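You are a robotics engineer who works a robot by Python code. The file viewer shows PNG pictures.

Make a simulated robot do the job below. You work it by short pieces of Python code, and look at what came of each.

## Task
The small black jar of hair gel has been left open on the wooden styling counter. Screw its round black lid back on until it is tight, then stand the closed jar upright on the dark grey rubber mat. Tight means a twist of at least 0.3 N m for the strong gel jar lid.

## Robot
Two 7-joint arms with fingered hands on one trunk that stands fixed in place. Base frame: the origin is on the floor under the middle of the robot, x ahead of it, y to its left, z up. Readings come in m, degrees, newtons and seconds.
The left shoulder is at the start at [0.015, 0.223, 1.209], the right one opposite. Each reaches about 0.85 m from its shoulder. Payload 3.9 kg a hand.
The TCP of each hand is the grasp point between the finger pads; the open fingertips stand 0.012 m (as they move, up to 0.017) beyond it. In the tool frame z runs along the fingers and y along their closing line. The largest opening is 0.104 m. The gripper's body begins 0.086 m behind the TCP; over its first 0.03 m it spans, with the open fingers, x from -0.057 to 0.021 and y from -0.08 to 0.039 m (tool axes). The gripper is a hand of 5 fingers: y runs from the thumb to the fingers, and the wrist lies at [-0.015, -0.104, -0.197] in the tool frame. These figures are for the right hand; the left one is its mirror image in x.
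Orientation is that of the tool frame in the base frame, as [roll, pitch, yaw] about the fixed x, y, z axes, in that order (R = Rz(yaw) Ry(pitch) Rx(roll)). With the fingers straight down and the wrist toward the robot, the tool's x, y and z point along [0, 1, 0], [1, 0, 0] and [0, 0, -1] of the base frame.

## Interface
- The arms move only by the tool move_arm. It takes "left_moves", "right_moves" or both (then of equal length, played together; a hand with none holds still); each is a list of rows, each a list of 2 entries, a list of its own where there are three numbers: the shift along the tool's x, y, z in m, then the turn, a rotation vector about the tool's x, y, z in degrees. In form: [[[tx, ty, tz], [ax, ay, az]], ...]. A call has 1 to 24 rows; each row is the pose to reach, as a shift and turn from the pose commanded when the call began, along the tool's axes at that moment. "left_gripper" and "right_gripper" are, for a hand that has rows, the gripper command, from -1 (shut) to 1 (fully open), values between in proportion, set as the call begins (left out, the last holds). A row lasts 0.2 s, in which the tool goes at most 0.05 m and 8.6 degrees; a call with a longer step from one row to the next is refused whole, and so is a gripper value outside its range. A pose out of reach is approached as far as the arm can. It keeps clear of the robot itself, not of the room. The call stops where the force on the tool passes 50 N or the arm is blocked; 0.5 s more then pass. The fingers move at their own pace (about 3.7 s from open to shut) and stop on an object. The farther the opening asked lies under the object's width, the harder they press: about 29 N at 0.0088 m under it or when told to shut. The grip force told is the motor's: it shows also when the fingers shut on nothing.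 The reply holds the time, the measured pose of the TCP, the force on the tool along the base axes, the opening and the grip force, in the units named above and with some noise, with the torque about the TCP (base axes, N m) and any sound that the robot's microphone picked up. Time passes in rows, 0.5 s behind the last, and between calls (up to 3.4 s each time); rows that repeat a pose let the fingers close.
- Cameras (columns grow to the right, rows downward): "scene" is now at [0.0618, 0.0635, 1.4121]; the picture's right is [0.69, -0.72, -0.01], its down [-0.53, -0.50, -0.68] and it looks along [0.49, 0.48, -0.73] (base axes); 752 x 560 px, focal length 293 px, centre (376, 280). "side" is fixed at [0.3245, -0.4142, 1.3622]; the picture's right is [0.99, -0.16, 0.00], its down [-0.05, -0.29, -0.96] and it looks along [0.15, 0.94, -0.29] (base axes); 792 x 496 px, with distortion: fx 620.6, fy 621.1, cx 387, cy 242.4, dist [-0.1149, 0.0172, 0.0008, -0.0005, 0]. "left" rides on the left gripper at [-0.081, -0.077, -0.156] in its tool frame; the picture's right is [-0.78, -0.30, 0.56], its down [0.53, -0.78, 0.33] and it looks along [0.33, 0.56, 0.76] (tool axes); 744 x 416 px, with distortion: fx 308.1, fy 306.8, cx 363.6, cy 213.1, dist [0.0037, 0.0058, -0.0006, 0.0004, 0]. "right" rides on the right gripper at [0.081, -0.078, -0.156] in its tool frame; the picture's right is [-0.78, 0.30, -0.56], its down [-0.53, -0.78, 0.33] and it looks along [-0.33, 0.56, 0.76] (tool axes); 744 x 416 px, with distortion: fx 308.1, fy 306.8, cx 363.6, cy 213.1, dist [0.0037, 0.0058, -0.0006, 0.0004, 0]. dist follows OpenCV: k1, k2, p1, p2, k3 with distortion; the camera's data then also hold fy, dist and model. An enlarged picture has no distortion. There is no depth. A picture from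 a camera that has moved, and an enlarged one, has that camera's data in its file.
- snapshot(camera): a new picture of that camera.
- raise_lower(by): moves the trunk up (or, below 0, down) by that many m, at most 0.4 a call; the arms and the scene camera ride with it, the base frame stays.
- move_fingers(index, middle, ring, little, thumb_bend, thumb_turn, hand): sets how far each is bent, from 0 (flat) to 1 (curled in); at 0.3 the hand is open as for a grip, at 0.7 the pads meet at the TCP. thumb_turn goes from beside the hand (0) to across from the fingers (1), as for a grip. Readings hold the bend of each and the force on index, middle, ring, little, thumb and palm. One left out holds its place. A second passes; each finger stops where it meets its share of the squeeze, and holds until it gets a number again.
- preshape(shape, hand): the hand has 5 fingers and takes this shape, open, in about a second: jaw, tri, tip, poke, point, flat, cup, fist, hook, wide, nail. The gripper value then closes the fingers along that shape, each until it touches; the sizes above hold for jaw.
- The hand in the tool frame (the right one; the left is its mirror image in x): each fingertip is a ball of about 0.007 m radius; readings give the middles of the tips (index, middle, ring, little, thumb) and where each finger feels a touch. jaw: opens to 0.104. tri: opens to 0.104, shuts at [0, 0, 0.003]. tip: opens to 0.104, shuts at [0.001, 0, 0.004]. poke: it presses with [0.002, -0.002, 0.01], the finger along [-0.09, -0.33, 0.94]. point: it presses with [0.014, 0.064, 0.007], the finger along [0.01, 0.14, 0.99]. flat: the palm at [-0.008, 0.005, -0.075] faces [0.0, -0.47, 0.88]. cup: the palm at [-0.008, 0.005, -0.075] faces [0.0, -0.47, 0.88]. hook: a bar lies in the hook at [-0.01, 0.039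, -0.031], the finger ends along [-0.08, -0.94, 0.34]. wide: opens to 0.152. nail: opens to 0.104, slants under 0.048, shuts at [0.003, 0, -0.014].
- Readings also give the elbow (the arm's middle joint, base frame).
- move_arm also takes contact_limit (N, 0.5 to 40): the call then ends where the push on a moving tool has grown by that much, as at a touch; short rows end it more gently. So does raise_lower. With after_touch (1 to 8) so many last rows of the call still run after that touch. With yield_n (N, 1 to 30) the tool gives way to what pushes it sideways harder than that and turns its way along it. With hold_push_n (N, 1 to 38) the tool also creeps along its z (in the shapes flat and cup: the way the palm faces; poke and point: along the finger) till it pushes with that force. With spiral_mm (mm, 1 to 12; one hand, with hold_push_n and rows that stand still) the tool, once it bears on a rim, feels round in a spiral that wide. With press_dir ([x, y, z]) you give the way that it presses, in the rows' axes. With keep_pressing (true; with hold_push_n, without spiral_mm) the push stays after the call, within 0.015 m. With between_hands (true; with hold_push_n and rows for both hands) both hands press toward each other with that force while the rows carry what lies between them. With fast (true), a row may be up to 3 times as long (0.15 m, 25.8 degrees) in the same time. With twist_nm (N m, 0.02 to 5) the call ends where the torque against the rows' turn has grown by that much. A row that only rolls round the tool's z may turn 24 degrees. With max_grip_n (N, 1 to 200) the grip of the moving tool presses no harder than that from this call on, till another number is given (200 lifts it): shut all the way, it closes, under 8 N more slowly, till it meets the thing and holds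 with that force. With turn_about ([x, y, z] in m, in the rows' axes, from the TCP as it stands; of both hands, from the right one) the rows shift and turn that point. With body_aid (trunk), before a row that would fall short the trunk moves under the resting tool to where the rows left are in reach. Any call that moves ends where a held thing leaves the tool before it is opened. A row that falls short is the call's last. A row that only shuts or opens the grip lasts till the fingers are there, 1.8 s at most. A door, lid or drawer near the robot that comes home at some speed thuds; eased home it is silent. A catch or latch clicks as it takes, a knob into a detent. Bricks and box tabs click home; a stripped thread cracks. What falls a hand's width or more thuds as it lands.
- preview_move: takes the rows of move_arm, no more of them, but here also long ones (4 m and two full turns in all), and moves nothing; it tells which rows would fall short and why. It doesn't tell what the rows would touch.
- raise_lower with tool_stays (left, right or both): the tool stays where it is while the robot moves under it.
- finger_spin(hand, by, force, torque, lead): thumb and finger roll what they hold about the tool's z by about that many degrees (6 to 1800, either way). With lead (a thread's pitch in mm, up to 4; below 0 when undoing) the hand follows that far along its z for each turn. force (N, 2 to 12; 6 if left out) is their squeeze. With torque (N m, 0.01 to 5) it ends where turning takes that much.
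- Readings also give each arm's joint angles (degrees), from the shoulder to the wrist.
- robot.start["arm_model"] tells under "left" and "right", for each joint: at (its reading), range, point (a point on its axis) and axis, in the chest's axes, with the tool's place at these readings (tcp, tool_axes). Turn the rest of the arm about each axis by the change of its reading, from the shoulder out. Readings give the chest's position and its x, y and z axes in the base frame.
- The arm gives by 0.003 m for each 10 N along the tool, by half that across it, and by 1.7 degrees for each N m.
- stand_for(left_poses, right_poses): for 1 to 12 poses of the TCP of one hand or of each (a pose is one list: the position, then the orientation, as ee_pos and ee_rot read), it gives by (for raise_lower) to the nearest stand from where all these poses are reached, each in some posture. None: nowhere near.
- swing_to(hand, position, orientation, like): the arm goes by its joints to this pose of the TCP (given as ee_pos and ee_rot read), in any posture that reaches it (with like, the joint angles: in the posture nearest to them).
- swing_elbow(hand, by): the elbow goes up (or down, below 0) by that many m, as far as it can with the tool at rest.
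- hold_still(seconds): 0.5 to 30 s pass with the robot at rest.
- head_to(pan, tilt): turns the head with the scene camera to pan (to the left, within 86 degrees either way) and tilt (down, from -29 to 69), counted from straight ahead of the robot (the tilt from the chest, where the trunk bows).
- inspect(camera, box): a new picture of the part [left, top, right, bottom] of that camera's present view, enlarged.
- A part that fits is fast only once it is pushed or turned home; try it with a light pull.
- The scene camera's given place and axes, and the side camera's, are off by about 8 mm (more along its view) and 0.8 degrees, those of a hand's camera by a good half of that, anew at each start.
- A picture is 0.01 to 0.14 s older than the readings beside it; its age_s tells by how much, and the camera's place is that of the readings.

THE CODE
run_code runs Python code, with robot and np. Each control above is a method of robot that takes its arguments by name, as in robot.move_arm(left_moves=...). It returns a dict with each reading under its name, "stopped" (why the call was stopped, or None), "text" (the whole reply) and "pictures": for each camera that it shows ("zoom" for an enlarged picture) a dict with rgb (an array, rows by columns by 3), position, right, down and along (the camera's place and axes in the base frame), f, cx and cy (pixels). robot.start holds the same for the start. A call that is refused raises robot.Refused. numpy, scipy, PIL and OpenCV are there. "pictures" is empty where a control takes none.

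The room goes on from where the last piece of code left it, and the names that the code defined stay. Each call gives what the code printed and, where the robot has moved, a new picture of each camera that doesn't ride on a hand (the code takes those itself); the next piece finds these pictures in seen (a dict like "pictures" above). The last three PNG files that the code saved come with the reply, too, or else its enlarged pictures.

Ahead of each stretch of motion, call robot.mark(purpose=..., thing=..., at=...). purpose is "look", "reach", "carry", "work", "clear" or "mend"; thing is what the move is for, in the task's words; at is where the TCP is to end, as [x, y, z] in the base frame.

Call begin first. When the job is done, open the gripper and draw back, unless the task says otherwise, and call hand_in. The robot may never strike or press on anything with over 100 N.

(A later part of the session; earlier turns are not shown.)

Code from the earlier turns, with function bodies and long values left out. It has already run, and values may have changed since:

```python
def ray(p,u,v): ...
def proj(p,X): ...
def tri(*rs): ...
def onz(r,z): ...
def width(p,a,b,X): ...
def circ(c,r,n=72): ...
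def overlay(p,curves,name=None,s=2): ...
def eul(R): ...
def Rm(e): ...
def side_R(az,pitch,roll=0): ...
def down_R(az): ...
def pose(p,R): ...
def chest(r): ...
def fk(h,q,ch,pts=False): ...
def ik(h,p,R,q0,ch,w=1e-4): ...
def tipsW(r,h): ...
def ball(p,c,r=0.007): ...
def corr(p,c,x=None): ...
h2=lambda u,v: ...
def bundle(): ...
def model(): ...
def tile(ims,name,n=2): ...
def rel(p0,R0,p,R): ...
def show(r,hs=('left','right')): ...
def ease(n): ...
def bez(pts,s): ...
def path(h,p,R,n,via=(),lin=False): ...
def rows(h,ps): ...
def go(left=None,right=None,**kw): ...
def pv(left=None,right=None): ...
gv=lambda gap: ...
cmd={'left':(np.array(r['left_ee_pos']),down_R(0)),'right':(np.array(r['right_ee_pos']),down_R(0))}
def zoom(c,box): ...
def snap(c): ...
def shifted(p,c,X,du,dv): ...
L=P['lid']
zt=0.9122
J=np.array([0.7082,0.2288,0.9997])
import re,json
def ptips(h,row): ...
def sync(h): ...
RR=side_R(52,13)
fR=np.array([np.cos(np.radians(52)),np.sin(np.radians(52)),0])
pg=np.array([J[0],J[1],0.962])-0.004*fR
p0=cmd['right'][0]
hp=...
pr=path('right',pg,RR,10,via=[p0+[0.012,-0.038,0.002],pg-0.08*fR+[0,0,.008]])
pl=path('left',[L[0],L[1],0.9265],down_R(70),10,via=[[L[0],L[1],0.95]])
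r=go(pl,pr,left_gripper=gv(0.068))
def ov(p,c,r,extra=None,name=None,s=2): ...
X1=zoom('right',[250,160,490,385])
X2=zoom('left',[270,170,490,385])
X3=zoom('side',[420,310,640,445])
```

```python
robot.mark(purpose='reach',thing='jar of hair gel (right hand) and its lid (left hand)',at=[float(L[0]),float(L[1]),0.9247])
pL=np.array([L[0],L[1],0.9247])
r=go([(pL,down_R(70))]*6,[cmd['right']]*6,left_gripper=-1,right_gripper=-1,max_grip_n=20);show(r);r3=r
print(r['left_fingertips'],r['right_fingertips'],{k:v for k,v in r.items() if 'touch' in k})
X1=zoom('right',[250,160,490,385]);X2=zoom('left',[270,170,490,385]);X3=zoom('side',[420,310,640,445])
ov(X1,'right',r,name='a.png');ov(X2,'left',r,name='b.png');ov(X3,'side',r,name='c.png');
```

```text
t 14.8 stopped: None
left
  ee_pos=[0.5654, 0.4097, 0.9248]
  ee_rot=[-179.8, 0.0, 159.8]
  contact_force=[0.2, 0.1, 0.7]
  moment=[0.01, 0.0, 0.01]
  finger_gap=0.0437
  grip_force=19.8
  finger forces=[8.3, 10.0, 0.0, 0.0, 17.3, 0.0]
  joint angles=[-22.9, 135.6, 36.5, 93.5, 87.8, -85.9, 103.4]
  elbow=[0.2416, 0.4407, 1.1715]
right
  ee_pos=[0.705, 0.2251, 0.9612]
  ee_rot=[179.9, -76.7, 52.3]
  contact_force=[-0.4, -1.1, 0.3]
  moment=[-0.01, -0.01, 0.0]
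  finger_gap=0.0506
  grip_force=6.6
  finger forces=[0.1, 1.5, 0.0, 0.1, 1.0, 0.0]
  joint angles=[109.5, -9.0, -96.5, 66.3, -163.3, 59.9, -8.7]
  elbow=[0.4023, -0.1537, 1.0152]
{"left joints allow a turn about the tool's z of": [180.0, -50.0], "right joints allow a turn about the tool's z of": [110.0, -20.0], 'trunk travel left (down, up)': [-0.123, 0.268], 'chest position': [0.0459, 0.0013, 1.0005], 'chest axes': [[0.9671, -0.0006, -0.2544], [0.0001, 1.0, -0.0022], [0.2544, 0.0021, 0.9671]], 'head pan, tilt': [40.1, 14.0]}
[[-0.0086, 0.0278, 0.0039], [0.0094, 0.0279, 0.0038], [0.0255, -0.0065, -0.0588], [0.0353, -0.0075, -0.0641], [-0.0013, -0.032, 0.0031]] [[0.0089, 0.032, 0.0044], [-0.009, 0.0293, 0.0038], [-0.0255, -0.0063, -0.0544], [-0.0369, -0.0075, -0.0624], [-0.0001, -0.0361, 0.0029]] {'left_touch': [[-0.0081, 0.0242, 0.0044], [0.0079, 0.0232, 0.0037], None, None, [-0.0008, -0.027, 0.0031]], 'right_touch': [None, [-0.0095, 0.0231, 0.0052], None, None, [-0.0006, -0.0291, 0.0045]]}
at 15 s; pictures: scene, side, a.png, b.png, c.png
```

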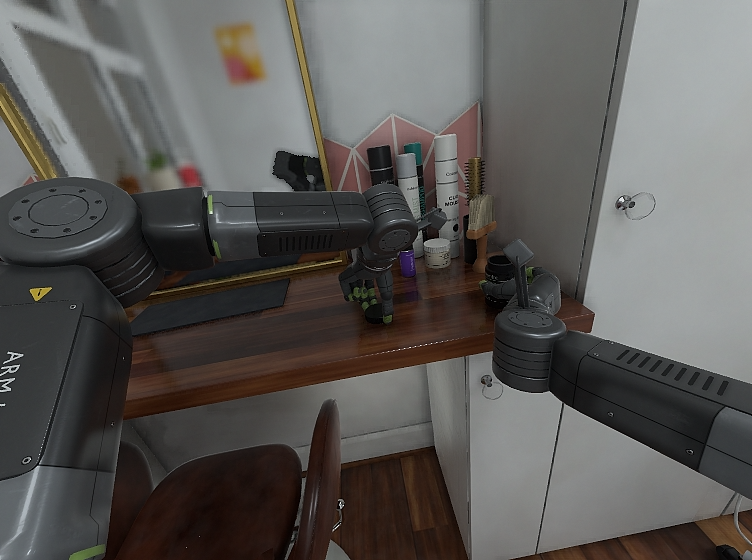

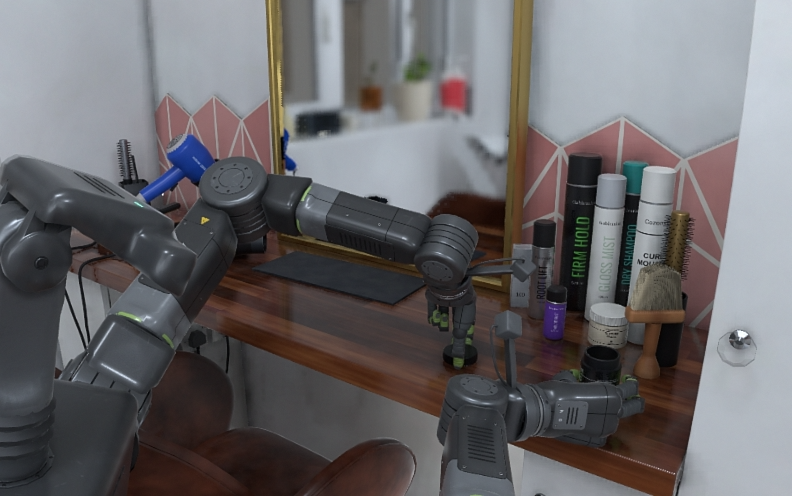

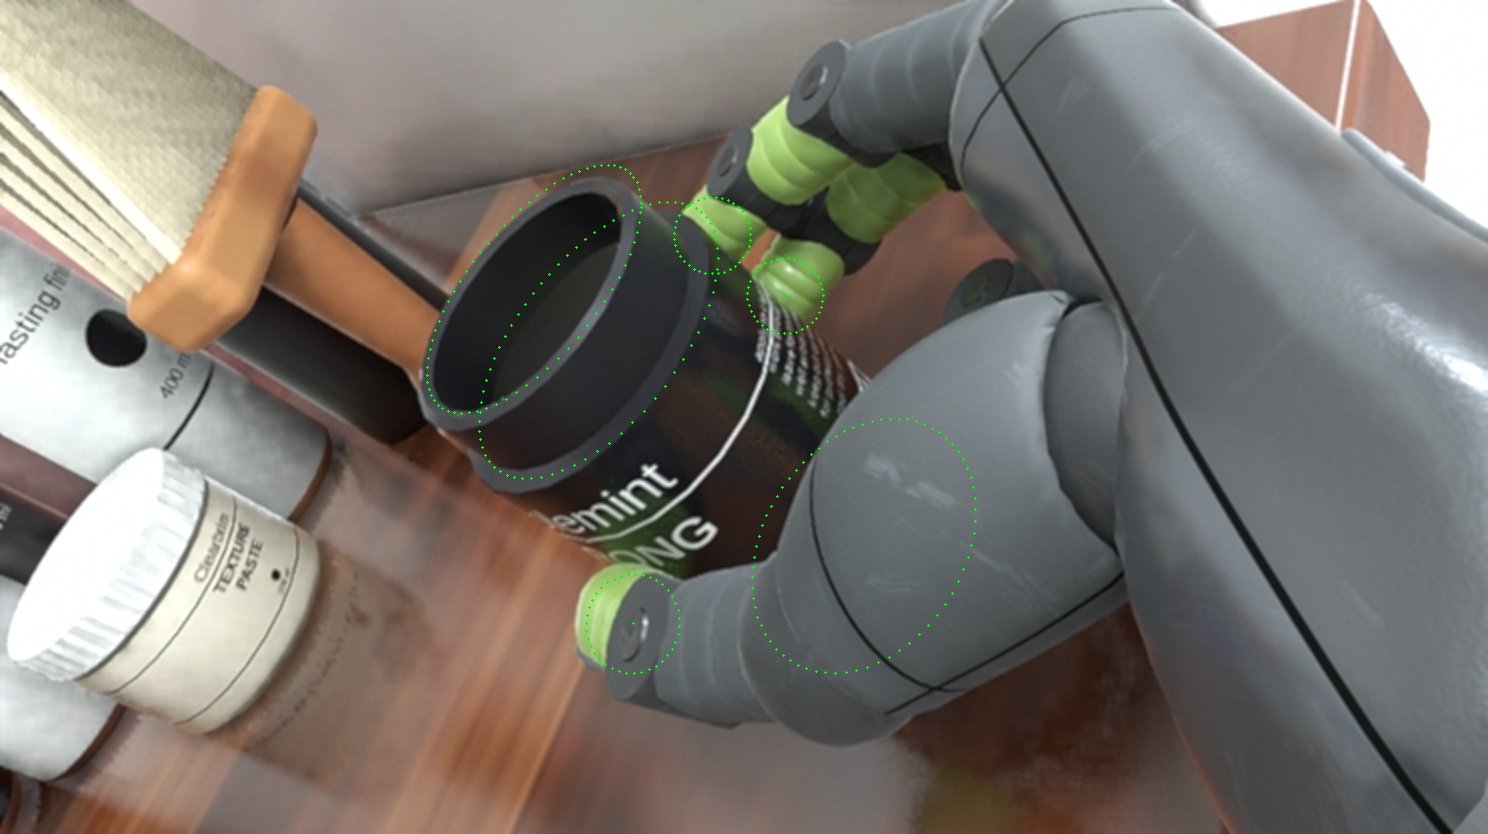

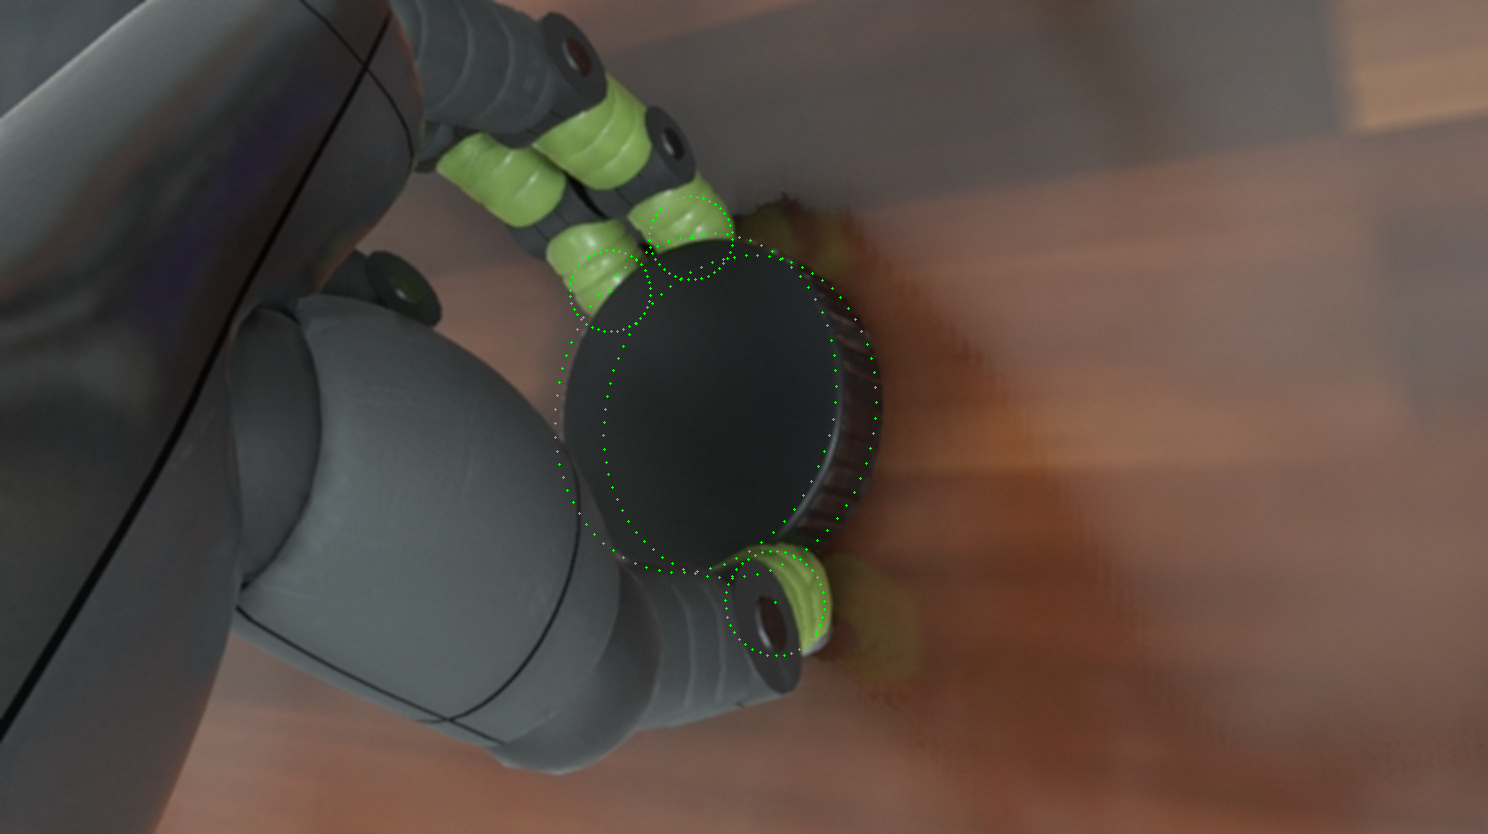

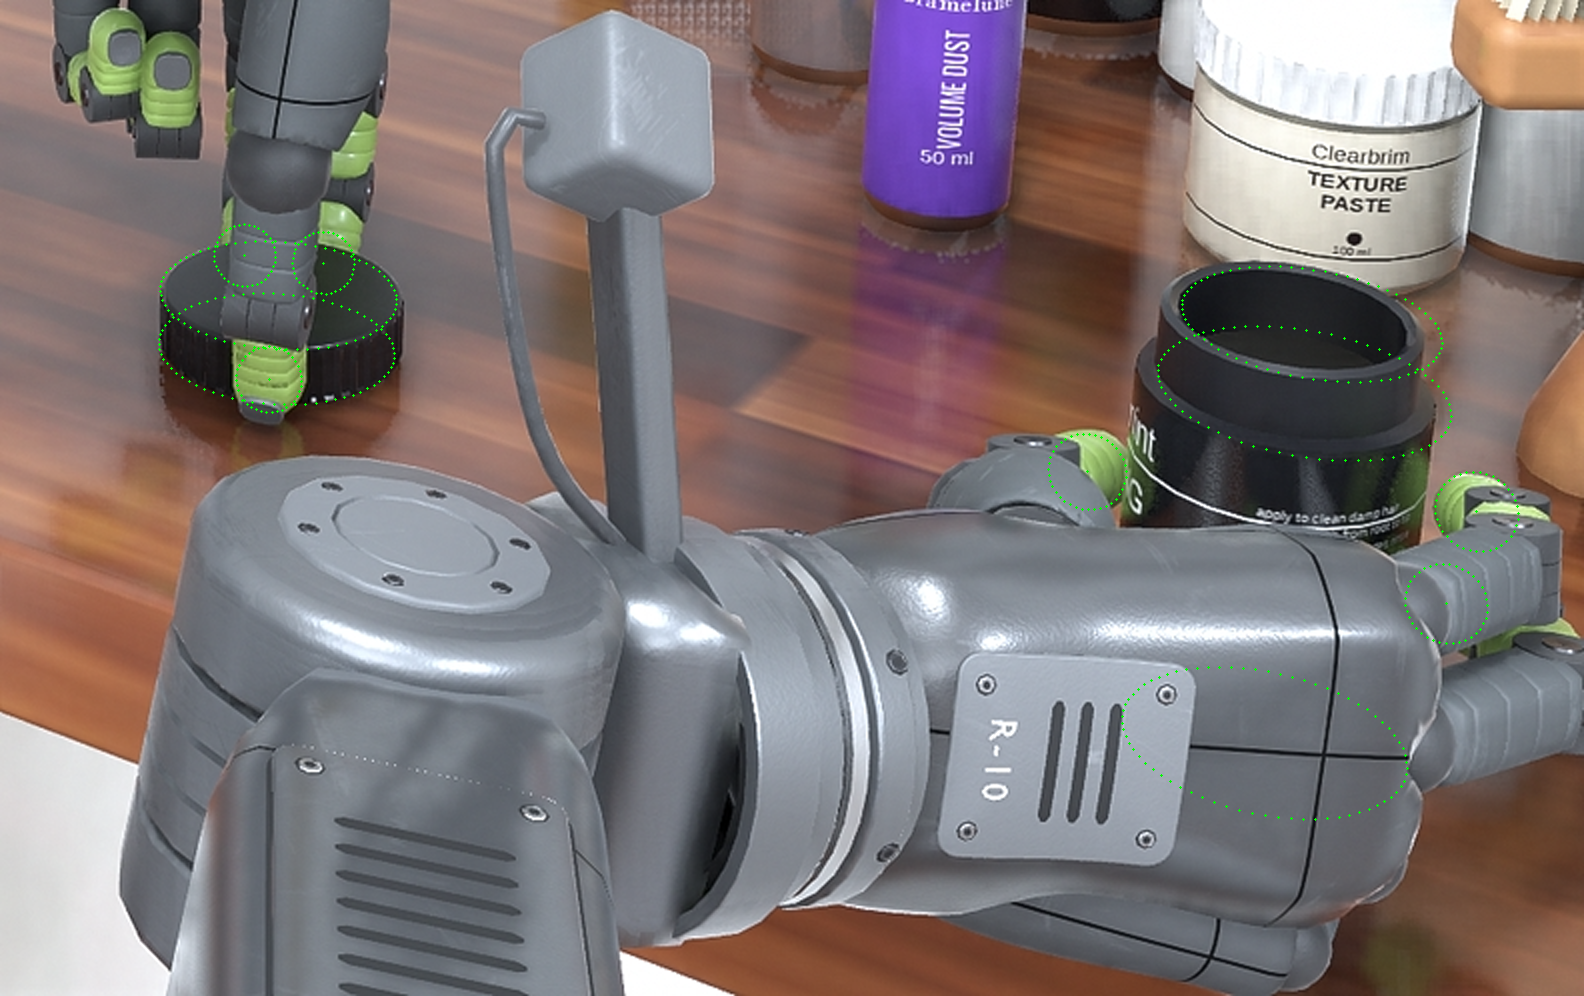

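```python
W=np.array([0.602,0.325])
robot.mark(purpose='carry',thing='round black lid',at=[0.602,0.325,1.02])
pl=path('left',[L[0]+.005,L[1]-.012,1.025],down_R(70),6,via=[[L[0],L[1],0.99]])
r=go(pl);show(r);r4=r
print(r['left_fingertips'],r['right_fingertips'],{k:v for k,v in r.items() if 'touch' in k})
X1=zoom('right',[250,160,490,385]);X2b=zoom('left',[270,170,490,385]);X3=zoom('side',[420,220,660,445]);X4=zoom('scene',[440,235,565,328])
tile([X1['rgb'],X2b['rgb'],X2['rgb']],'a.png');ov(X3,'side',r,name='c.png');ov(X4,'scene',r,name='b.png');
```

```text
t 16.5 stopped: None
left
  ee_pos=[0.5712, 0.3989, 1.0252]
  ee_rot=[-179.7, 0.0, 160.0]
  contact_force=[-0.8, 0.0, 0.1]
  moment=[0.0, -0.02, -0.04]
  finger_gap=0.0416
  grip_force=20.1
  finger forces=[10.0, 10.3, 0.1, 0.1, 19.7, 0.1]
  joint angles=[-17.8, 141.6, 40.2, 82.2, 94.8, -93.5, 93.0]
  elbow=[0.2364, 0.4182, 1.2067]
right
  ee_pos=[0.7049, 0.2252, 0.9613]
  ee_rot=[179.6, -76.6, 52.6]
  contact_force=[-0.1, -0.8, 0.4]
  moment=[0.0, -0.01, 0.01]
  finger_gap=0.0424
  grip_force=19.7
  finger forces=[8.8, 10.8, 0.0, 0.0, 18.8, 0.0]
  joint angles=[109.5, -9.0, -96.5, 66.3, -163.3, 59.9, -8.8]
  elbow=[0.4023, -0.1537, 1.0152]
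{"left joints allow a turn about the tool's z of": [160.0, -30.0], 'trunk travel left (down, up)': [-0.123, 0.268], 'chest position': [0.0459, 0.0013, 1.0005], 'chest axes': [[0.9671, -0.0005, -0.2544], [0.0, 1.0, -0.002], [0.2544, 0.002, 0.9671]], 'head pan, tilt': [40.1, 14.0]}
[[-0.0085, 0.0285, 0.0045], [0.009, 0.0271, 0.004], [0.0249, -0.0046, -0.0652], [0.0372, -0.0058, -0.0716], [-0.0013, -0.032, 0.0031]] [[0.0089, 0.0265, 0.0041], [-0.0088, 0.0283, 0.0044], [-0.0254, -0.0065, -0.0645], [-0.0364, -0.0057, -0.0709], [-0.0005, -0.0326, 0.003]] {'left_touch': [[-0.0077, 0.0237, 0.004], [0.0076, 0.0233, 0.0038], None, None, [-0.0015, -0.0287, 0.0035]], 'right_touch': [[0.0097, 0.0236, 0.0021], [-0.0091, 0.0229, 0.0042], None, None, [0.0008, -0.0282, 0.0039]]}
at 17 s; pictures: scene, side, a.png, c.png, b.png
```

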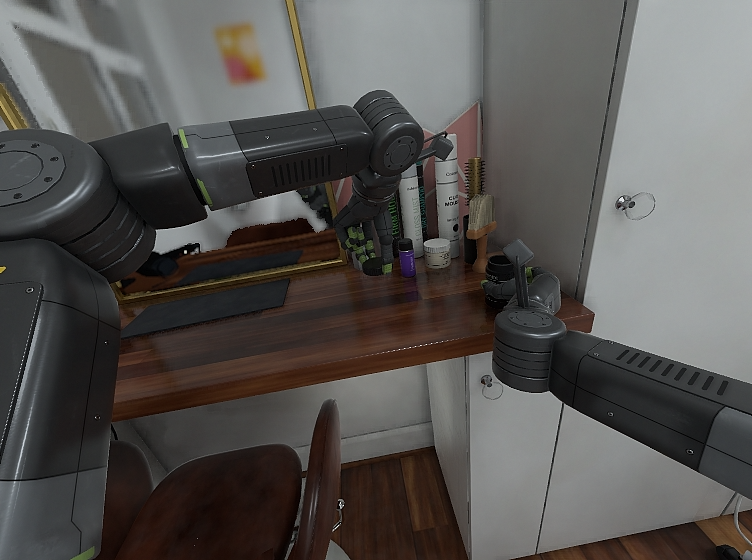

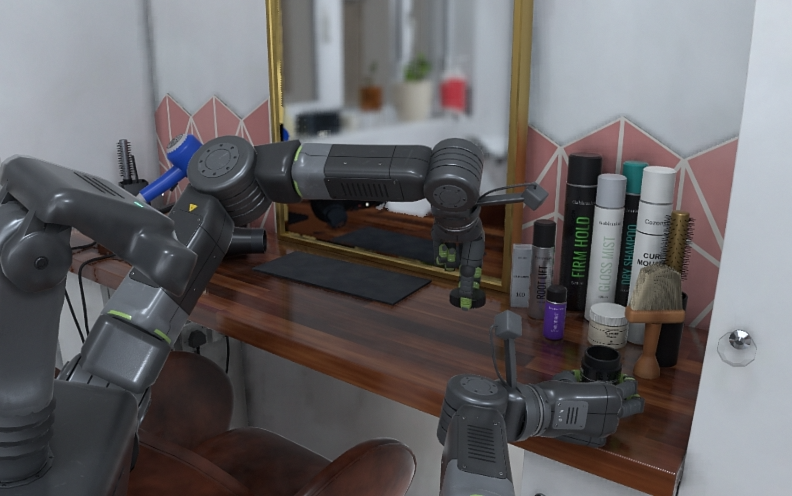

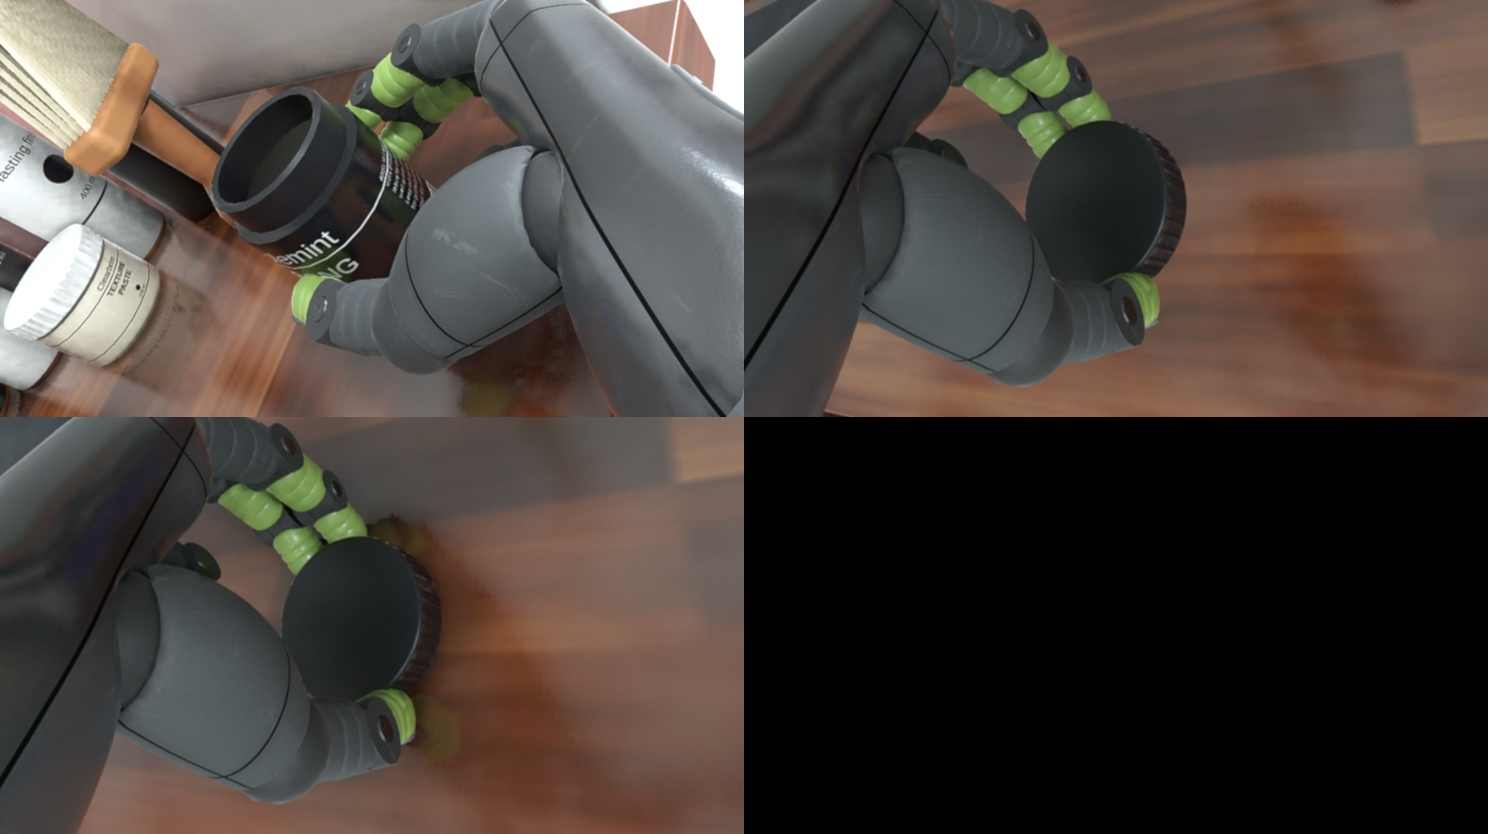

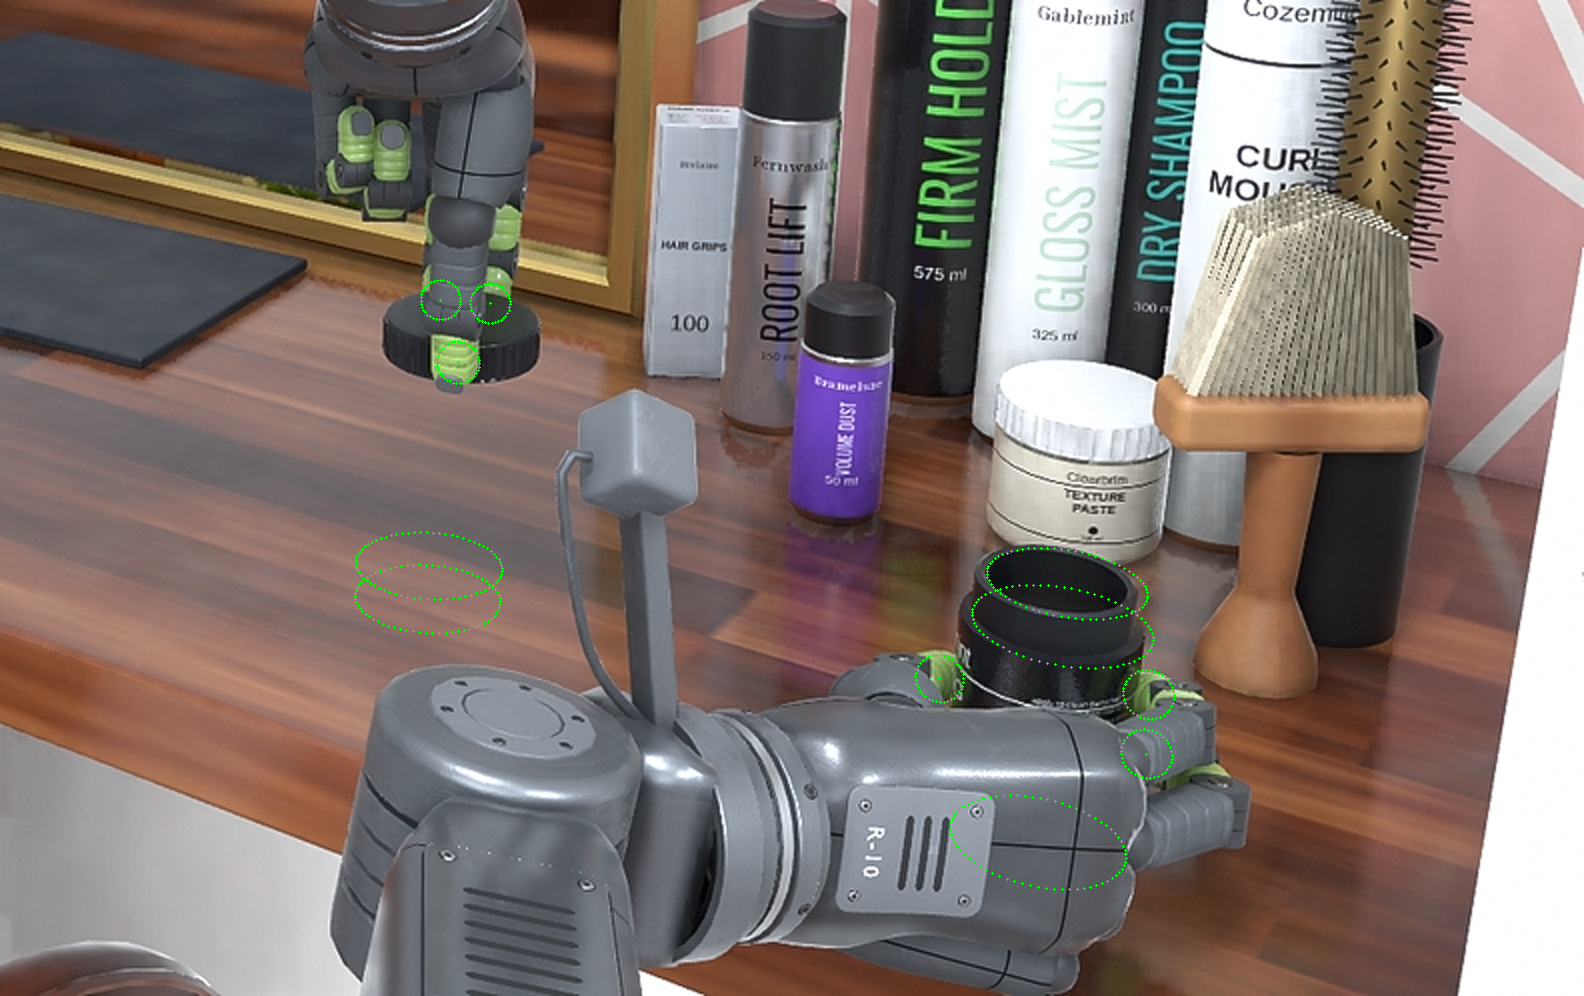

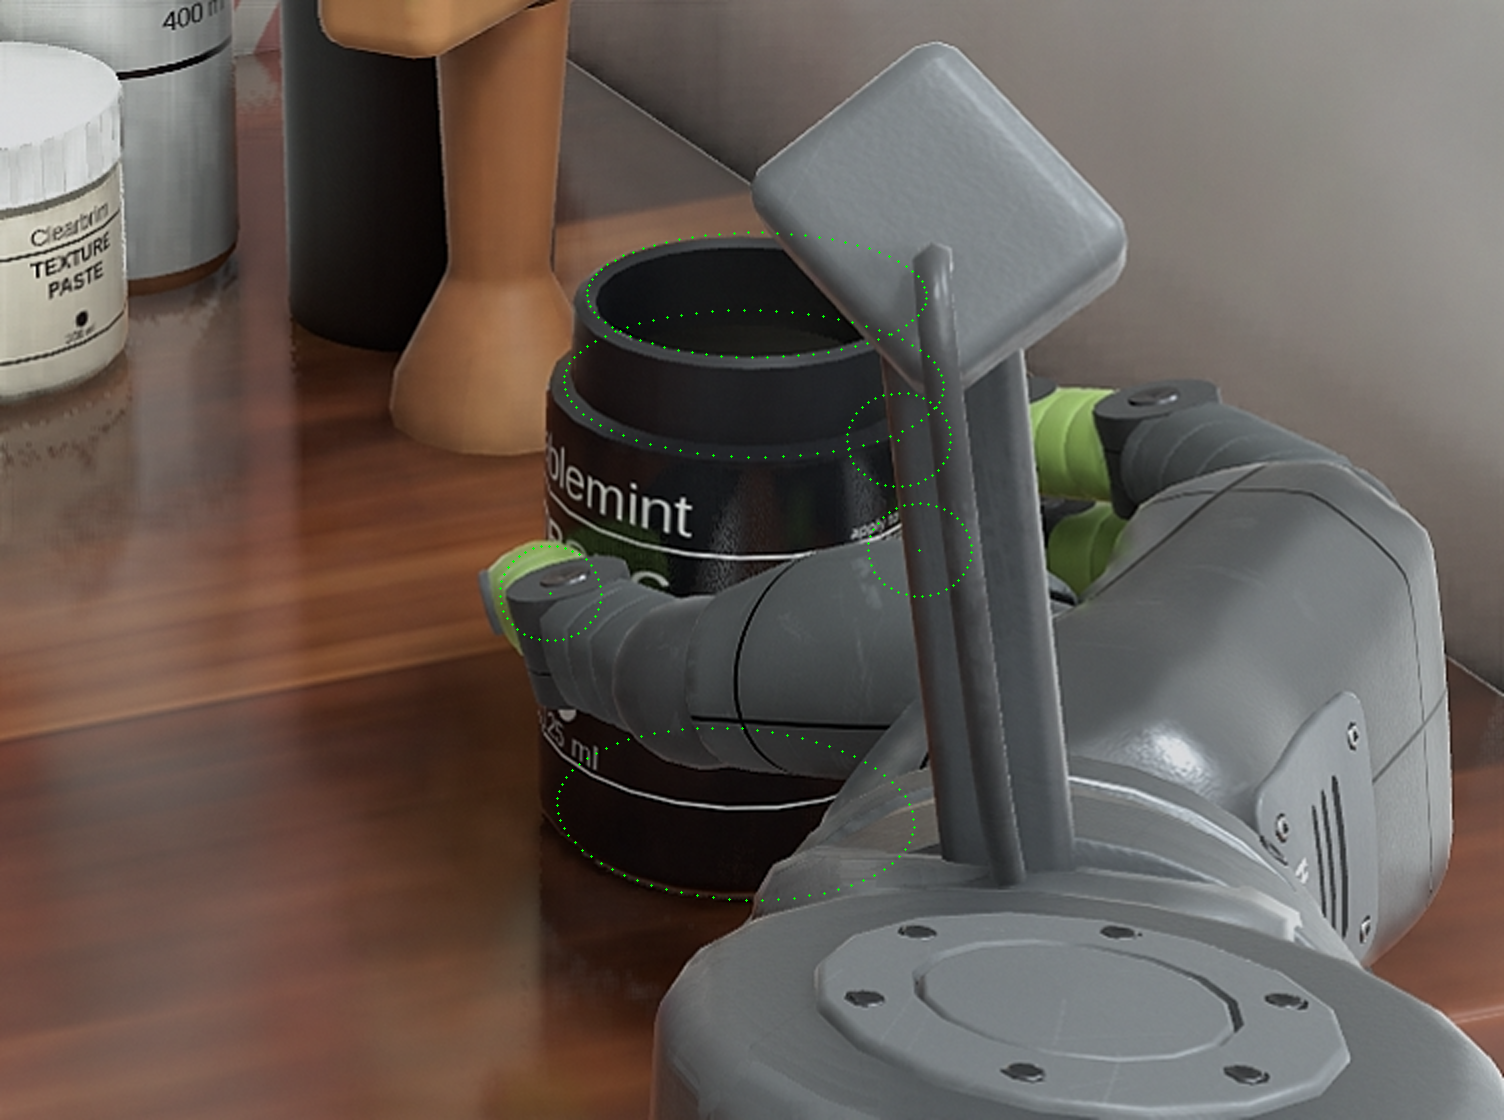

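```python
Jn=np.array([0.7056,0.2306,0.9997])
jt=cmd['right'][1].T@(Jn-cmd['right'][0])
RW=side_R(64,13);pW=np.r_[W,0.9997]-RW@jt;pW[2]-=0.0003
p0=cmd['right'][0]
pr=path('right',pW,RW,10,via=[p0+[0,0,.014],pW+[0,0,.012]])
lt=np.array([-0.0005,-0.0015,-0.0007])
pl=path('left',np.r_[W,1.023]-down_R(70)@lt,down_R(70),10,via=[cmd['left'][0]+[0,0,.003]])
pv(pl,pr)
robot.mark(purpose='carry',thing='jar of hair gel (right hand) and its lid (left hand)',at=[float(v) for v in pl[-1][0]])
r=go(pl,pr);show(r);r5=r
print(r['left_fingertips'],r['right_fingertips'],{k:v for k,v in r.items() if 'touch' in k})
def around(c,X,w):
    p=corr(snap(c),c);u,v=proj(p,X)[0];H,Wd=p['rgb'].shape[:2];h=w*H/Wd
    u=np.clip(u,w/2,Wd-w/2);v=np.clip(v,h/2,H-h/2)
    return zoom(c,[u-w/2,v-h/2,u+w/2,v+h/2])
def mod2(Jt,Lt): return [circ(Lt,.0262),circ(Lt-[0,0,.0132],.0262),circ(Jt,.0225),circ(Jt-[0,0,.014],.0255),circ([Jt[0],Jt[1],zt],.0255)]
Jt=np.r_[W,0.9997];Lt=np.r_[W,1.023]
V={c:around(c,Jt,w) for c,w in (('side',130),('scene',120),('right',300),('left',330))}
ov(V['side'],'side',r,mod2(Jt,Lt),'a.png');ov(V['right'],'right',r,mod2(Jt,Lt),'b.png');ov(V['left'],'left',r,mod2(Jt,Lt),'c.png');
```

```text
every row is in reach
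left fingertips at the last pose, as now bent (base frame): [[0.619, 0.35, 1.018], [0.603, 0.355, 1.018], [0.577, 0.331, 1.088], [0.565, 0.335, 1.093], [0.592, 0.296, 1.019]]
right fingertips at the last pose, as now bent (base frame): [[0.63, 0.314, 0.97], [0.629, 0.31, 0.952], [0.568, 0.261, 0.952], [0.564, 0.254, 0.941], [0.575, 0.337, 0.961]]
t 19.0 stopped: None
left
  ee_pos=[0.602, 0.3284, 1.0234]
  ee_rot=[-179.7, 0.0, 160.0]
  contact_force=[-0.6, -0.3, 0.2]
  moment=[0.0, 0.0, 0.0]
  finger_gap=0.0412
  grip_force=20.4
  finger forces=[10.0, 10.4, 0.0, 0.0, 19.7, 0.0]
  joint angles=[-31.8, 146.5, 60.2, 75.7, 87.8, -103.8, 97.9]
  elbow=[0.2917, 0.3911, 1.1769]
right
  ee_pos=[0.6029, 0.3215, 0.9622]
  ee_rot=[179.0, -77.0, 64.9]
  contact_force=[0.2, -0.2, -1.7]
  moment=[0.01, 0.0, -0.01]
  finger_gap=0.0422
  grip_force=19.8
  finger forces=[8.7, 10.5, 0.0, 0.1, 18.8, 0.0]
  joint angles=[109.9, -16.3, -95.5, 72.3, -164.5, 61.4, -7.7]
  elbow=[0.3889, -0.115, 1.0127]
{"left joints allow a turn about the tool's z of": [160.0, 0.0], "right joints allow a turn about the tool's z of": [100.0, -10.0], 'trunk travel left (down, up)': [-0.123, 0.268], 'chest position': [0.0462, 0.0014, 1.0], 'chest axes': [[0.9669, -0.0005, -0.2552], [0.0, 1.0, -0.0022], [0.2552, 0.0021, 0.9669]], 'head pan, tilt': [40.1, 14.0]}
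[[-0.0085, 0.0285, 0.0045], [0.0083, 0.0285, 0.0035], [0.0249, -0.0046, -0.0652], [0.0372, -0.0058, -0.0716], [-0.0002, -0.0319, 0.0035]] [[0.0095, 0.0268, 0.0039], [-0.0088, 0.0283, 0.0044], [-0.0254, -0.0045, -0.0644], [-0.0367, -0.005, -0.0693], [-0.0005, -0.0326, 0.003]] {'left_touch': [[-0.0084, 0.0243, 0.0041], [0.0067, 0.0235, 0.0031], None, None, [-0.0014, -0.028, 0.0033]], 'right_touch': [[0.0092, 0.0228, 0.0022], [-0.0088, 0.023, 0.0038], None, None, [0.0006, -0.0289, 0.0037]]}
at 19 s; pictures: scene, side, a.png, b.png, c.png
```

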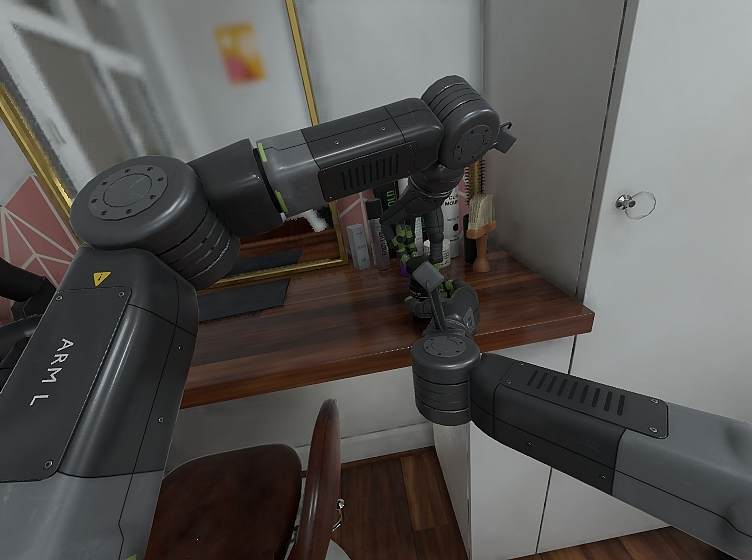

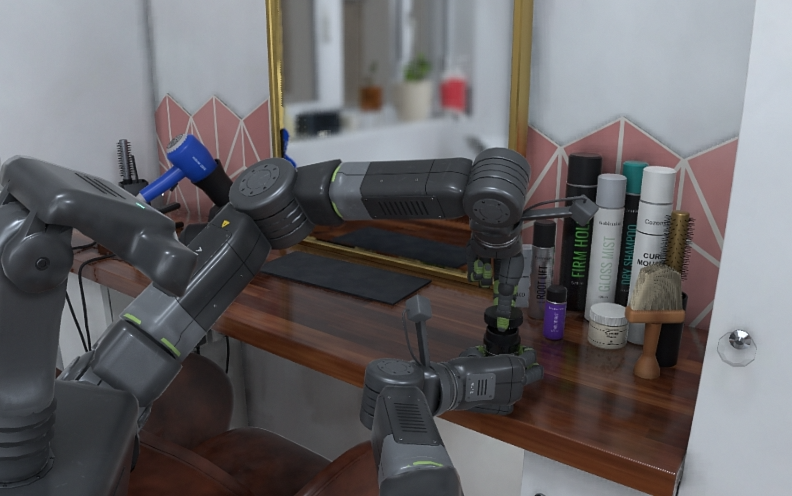

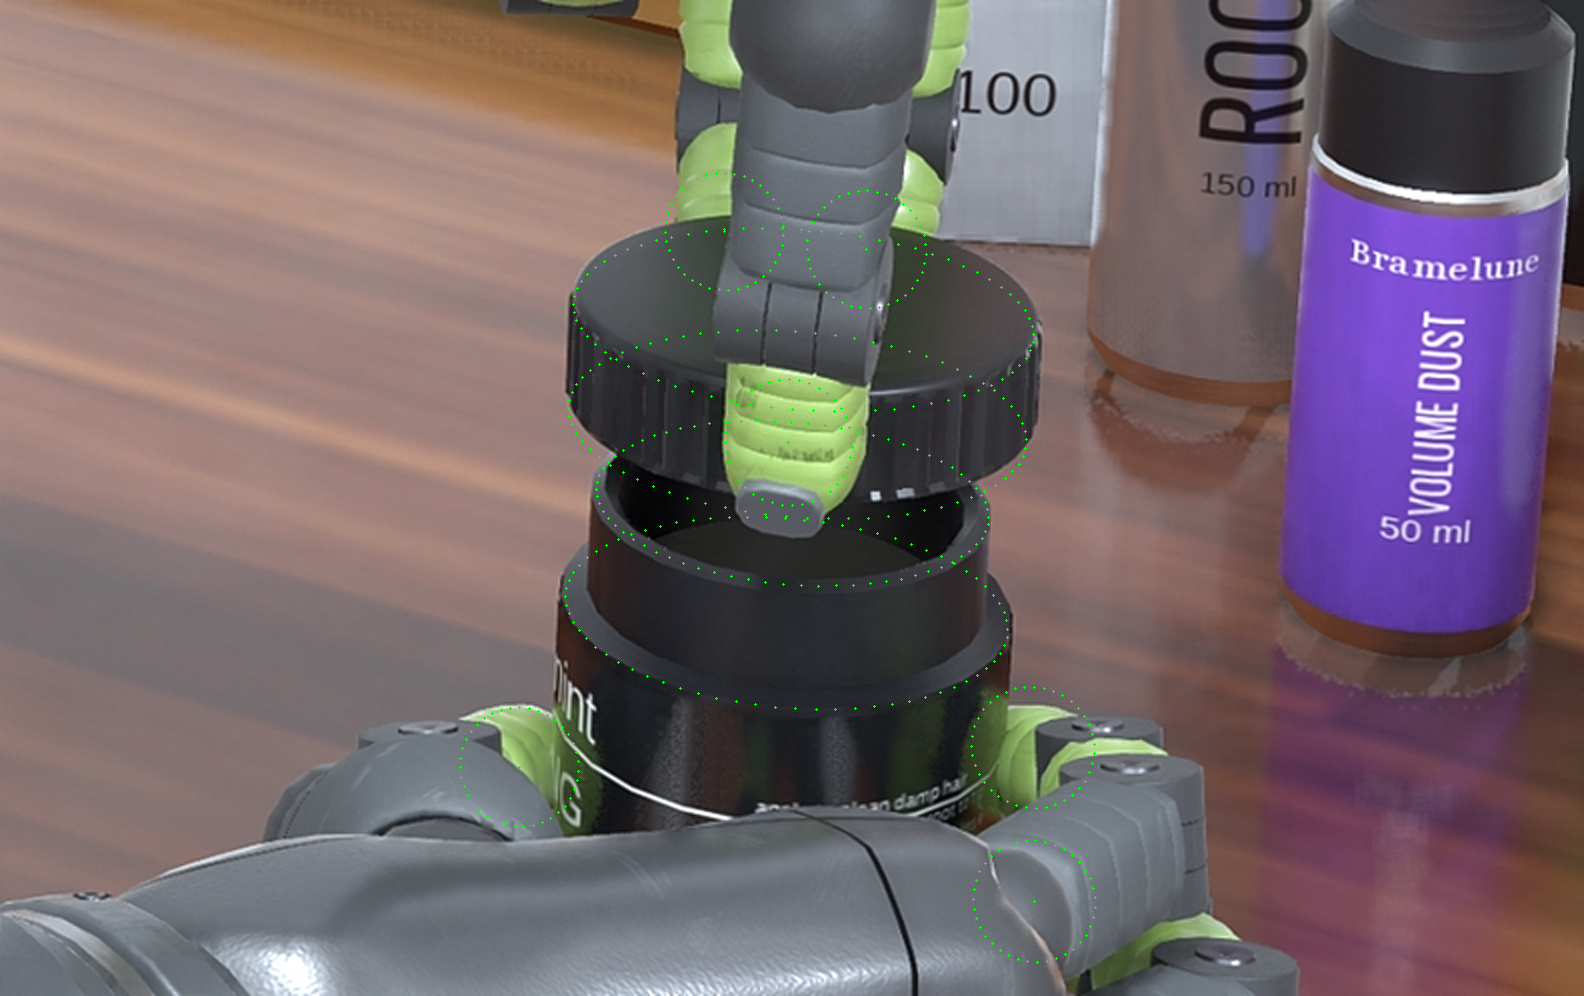

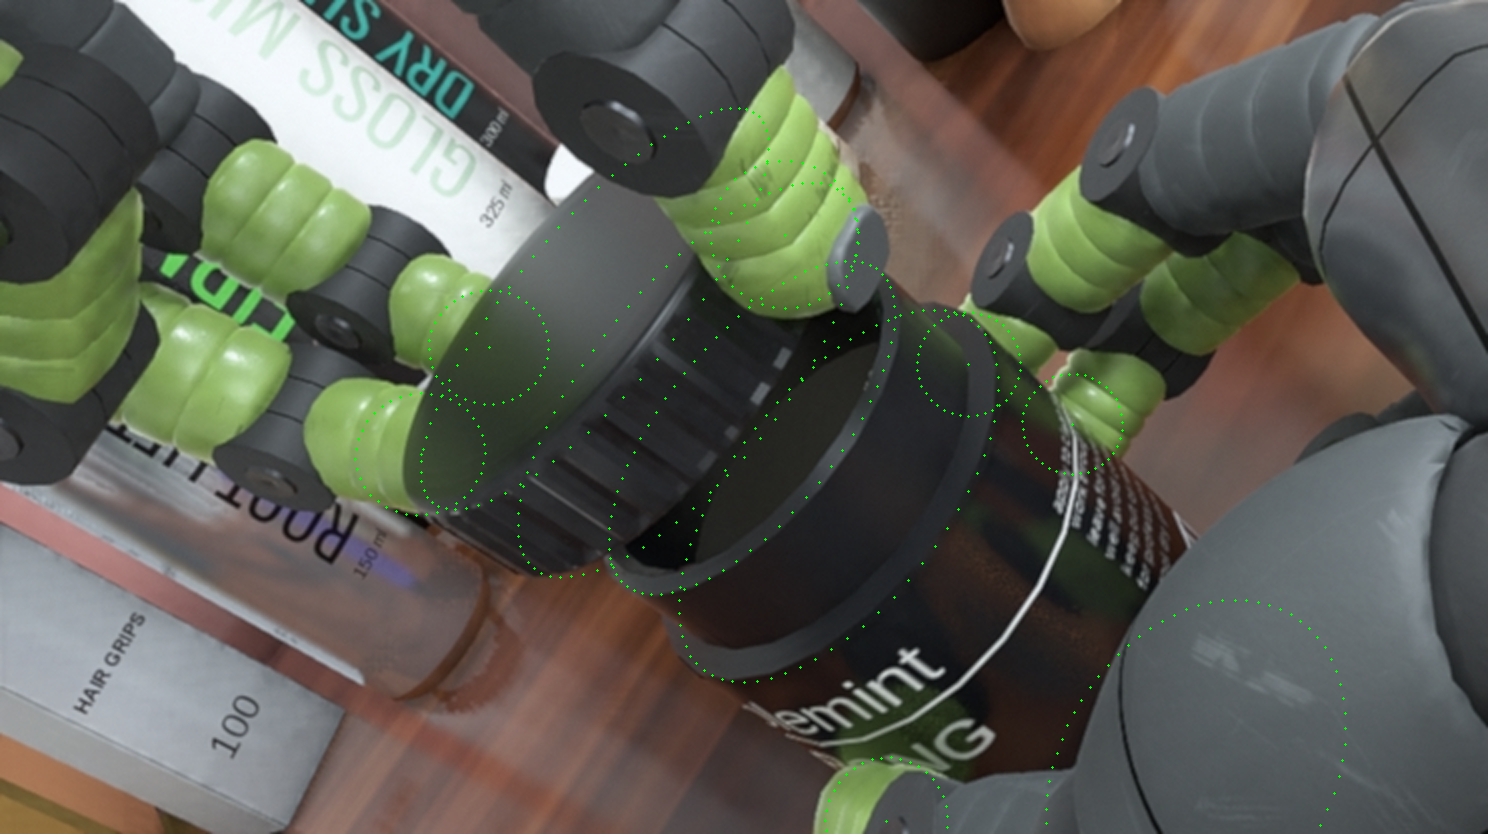

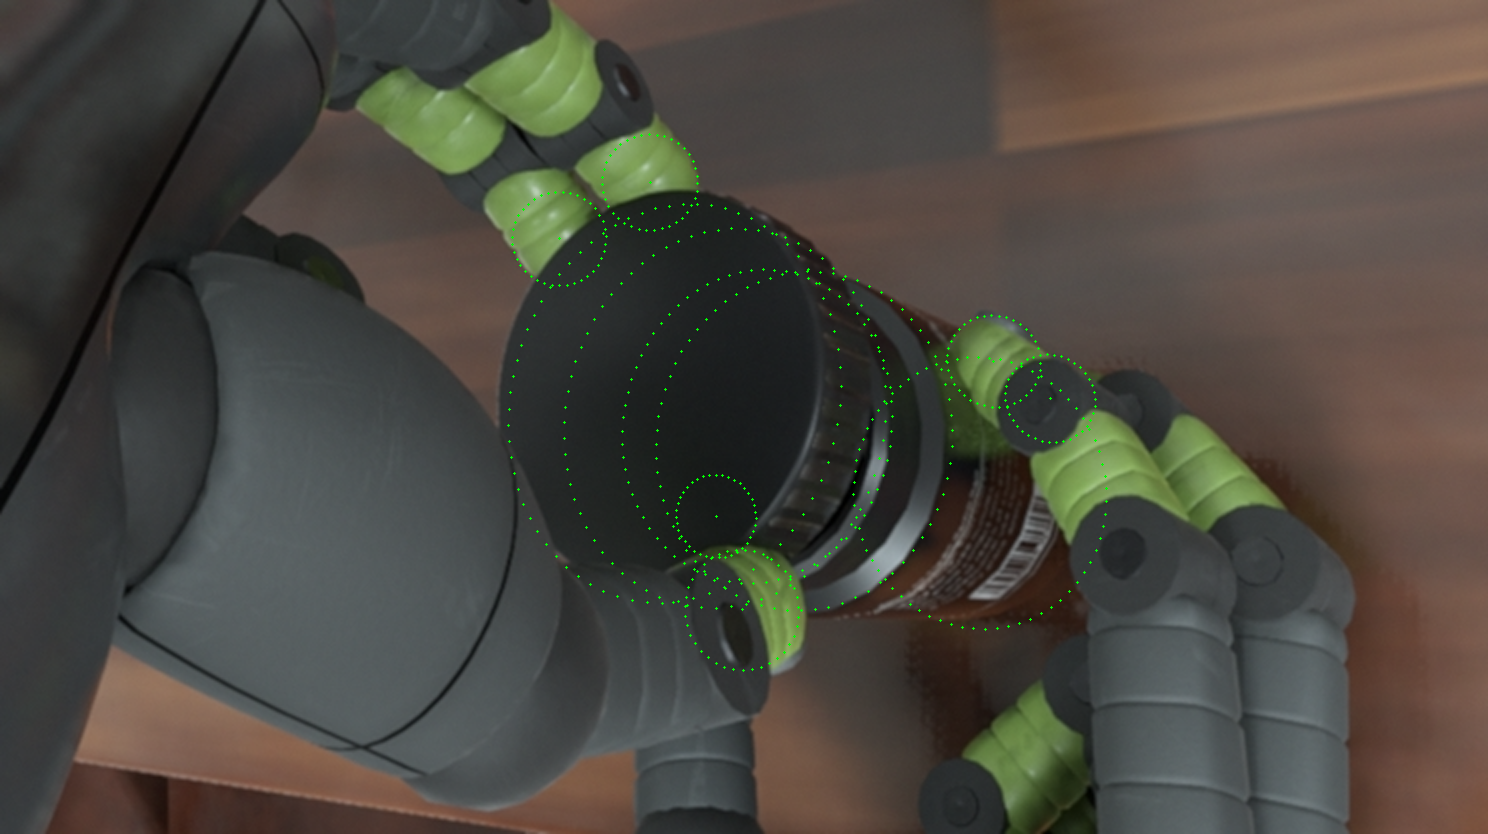

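```python
def tsh(X,sh): return tri(*[ray(corr(V[c],c),*shifted(V[c],c,X,*s)) for c,s in sh.items()])
Lm,e1=tsh(Lt,dict(side=(3,-15),right=(-17,3),left=(-14,-13)));Jm,e2=tsh(Jt,dict(side=(-3,0),right=(-3,0),left=(-5,-4)))
print(Lm,e1,Jm,e2,Lm-Jm)
print(cmd['left'][0],cmd['right'][0]);sync('left');sync('right')
ims=[ov(V[c],c,r5,mod2(Jm,Lm),s=1) for c in V];tile(ims,'a.png')
```

```text
[0.6025 0.3269 1.024 ] [0.0005, 0.0003, 0.0005] [0.602  0.3256 0.9997] [0.0003, 0.0003, 0.0004] [0.0005 0.0013 0.0243]
[0.602  0.3266 1.0223] [0.6032 0.3202 0.9617]
cmd left [0.6019 0.3268 1.022 ] [-179.9858    0.0113  159.9973]
cmd right [0.6031 0.3202 0.9616] [179.9961 -77.0158  63.997 ]
at 19 s; pictures: scene, side, a.png
```

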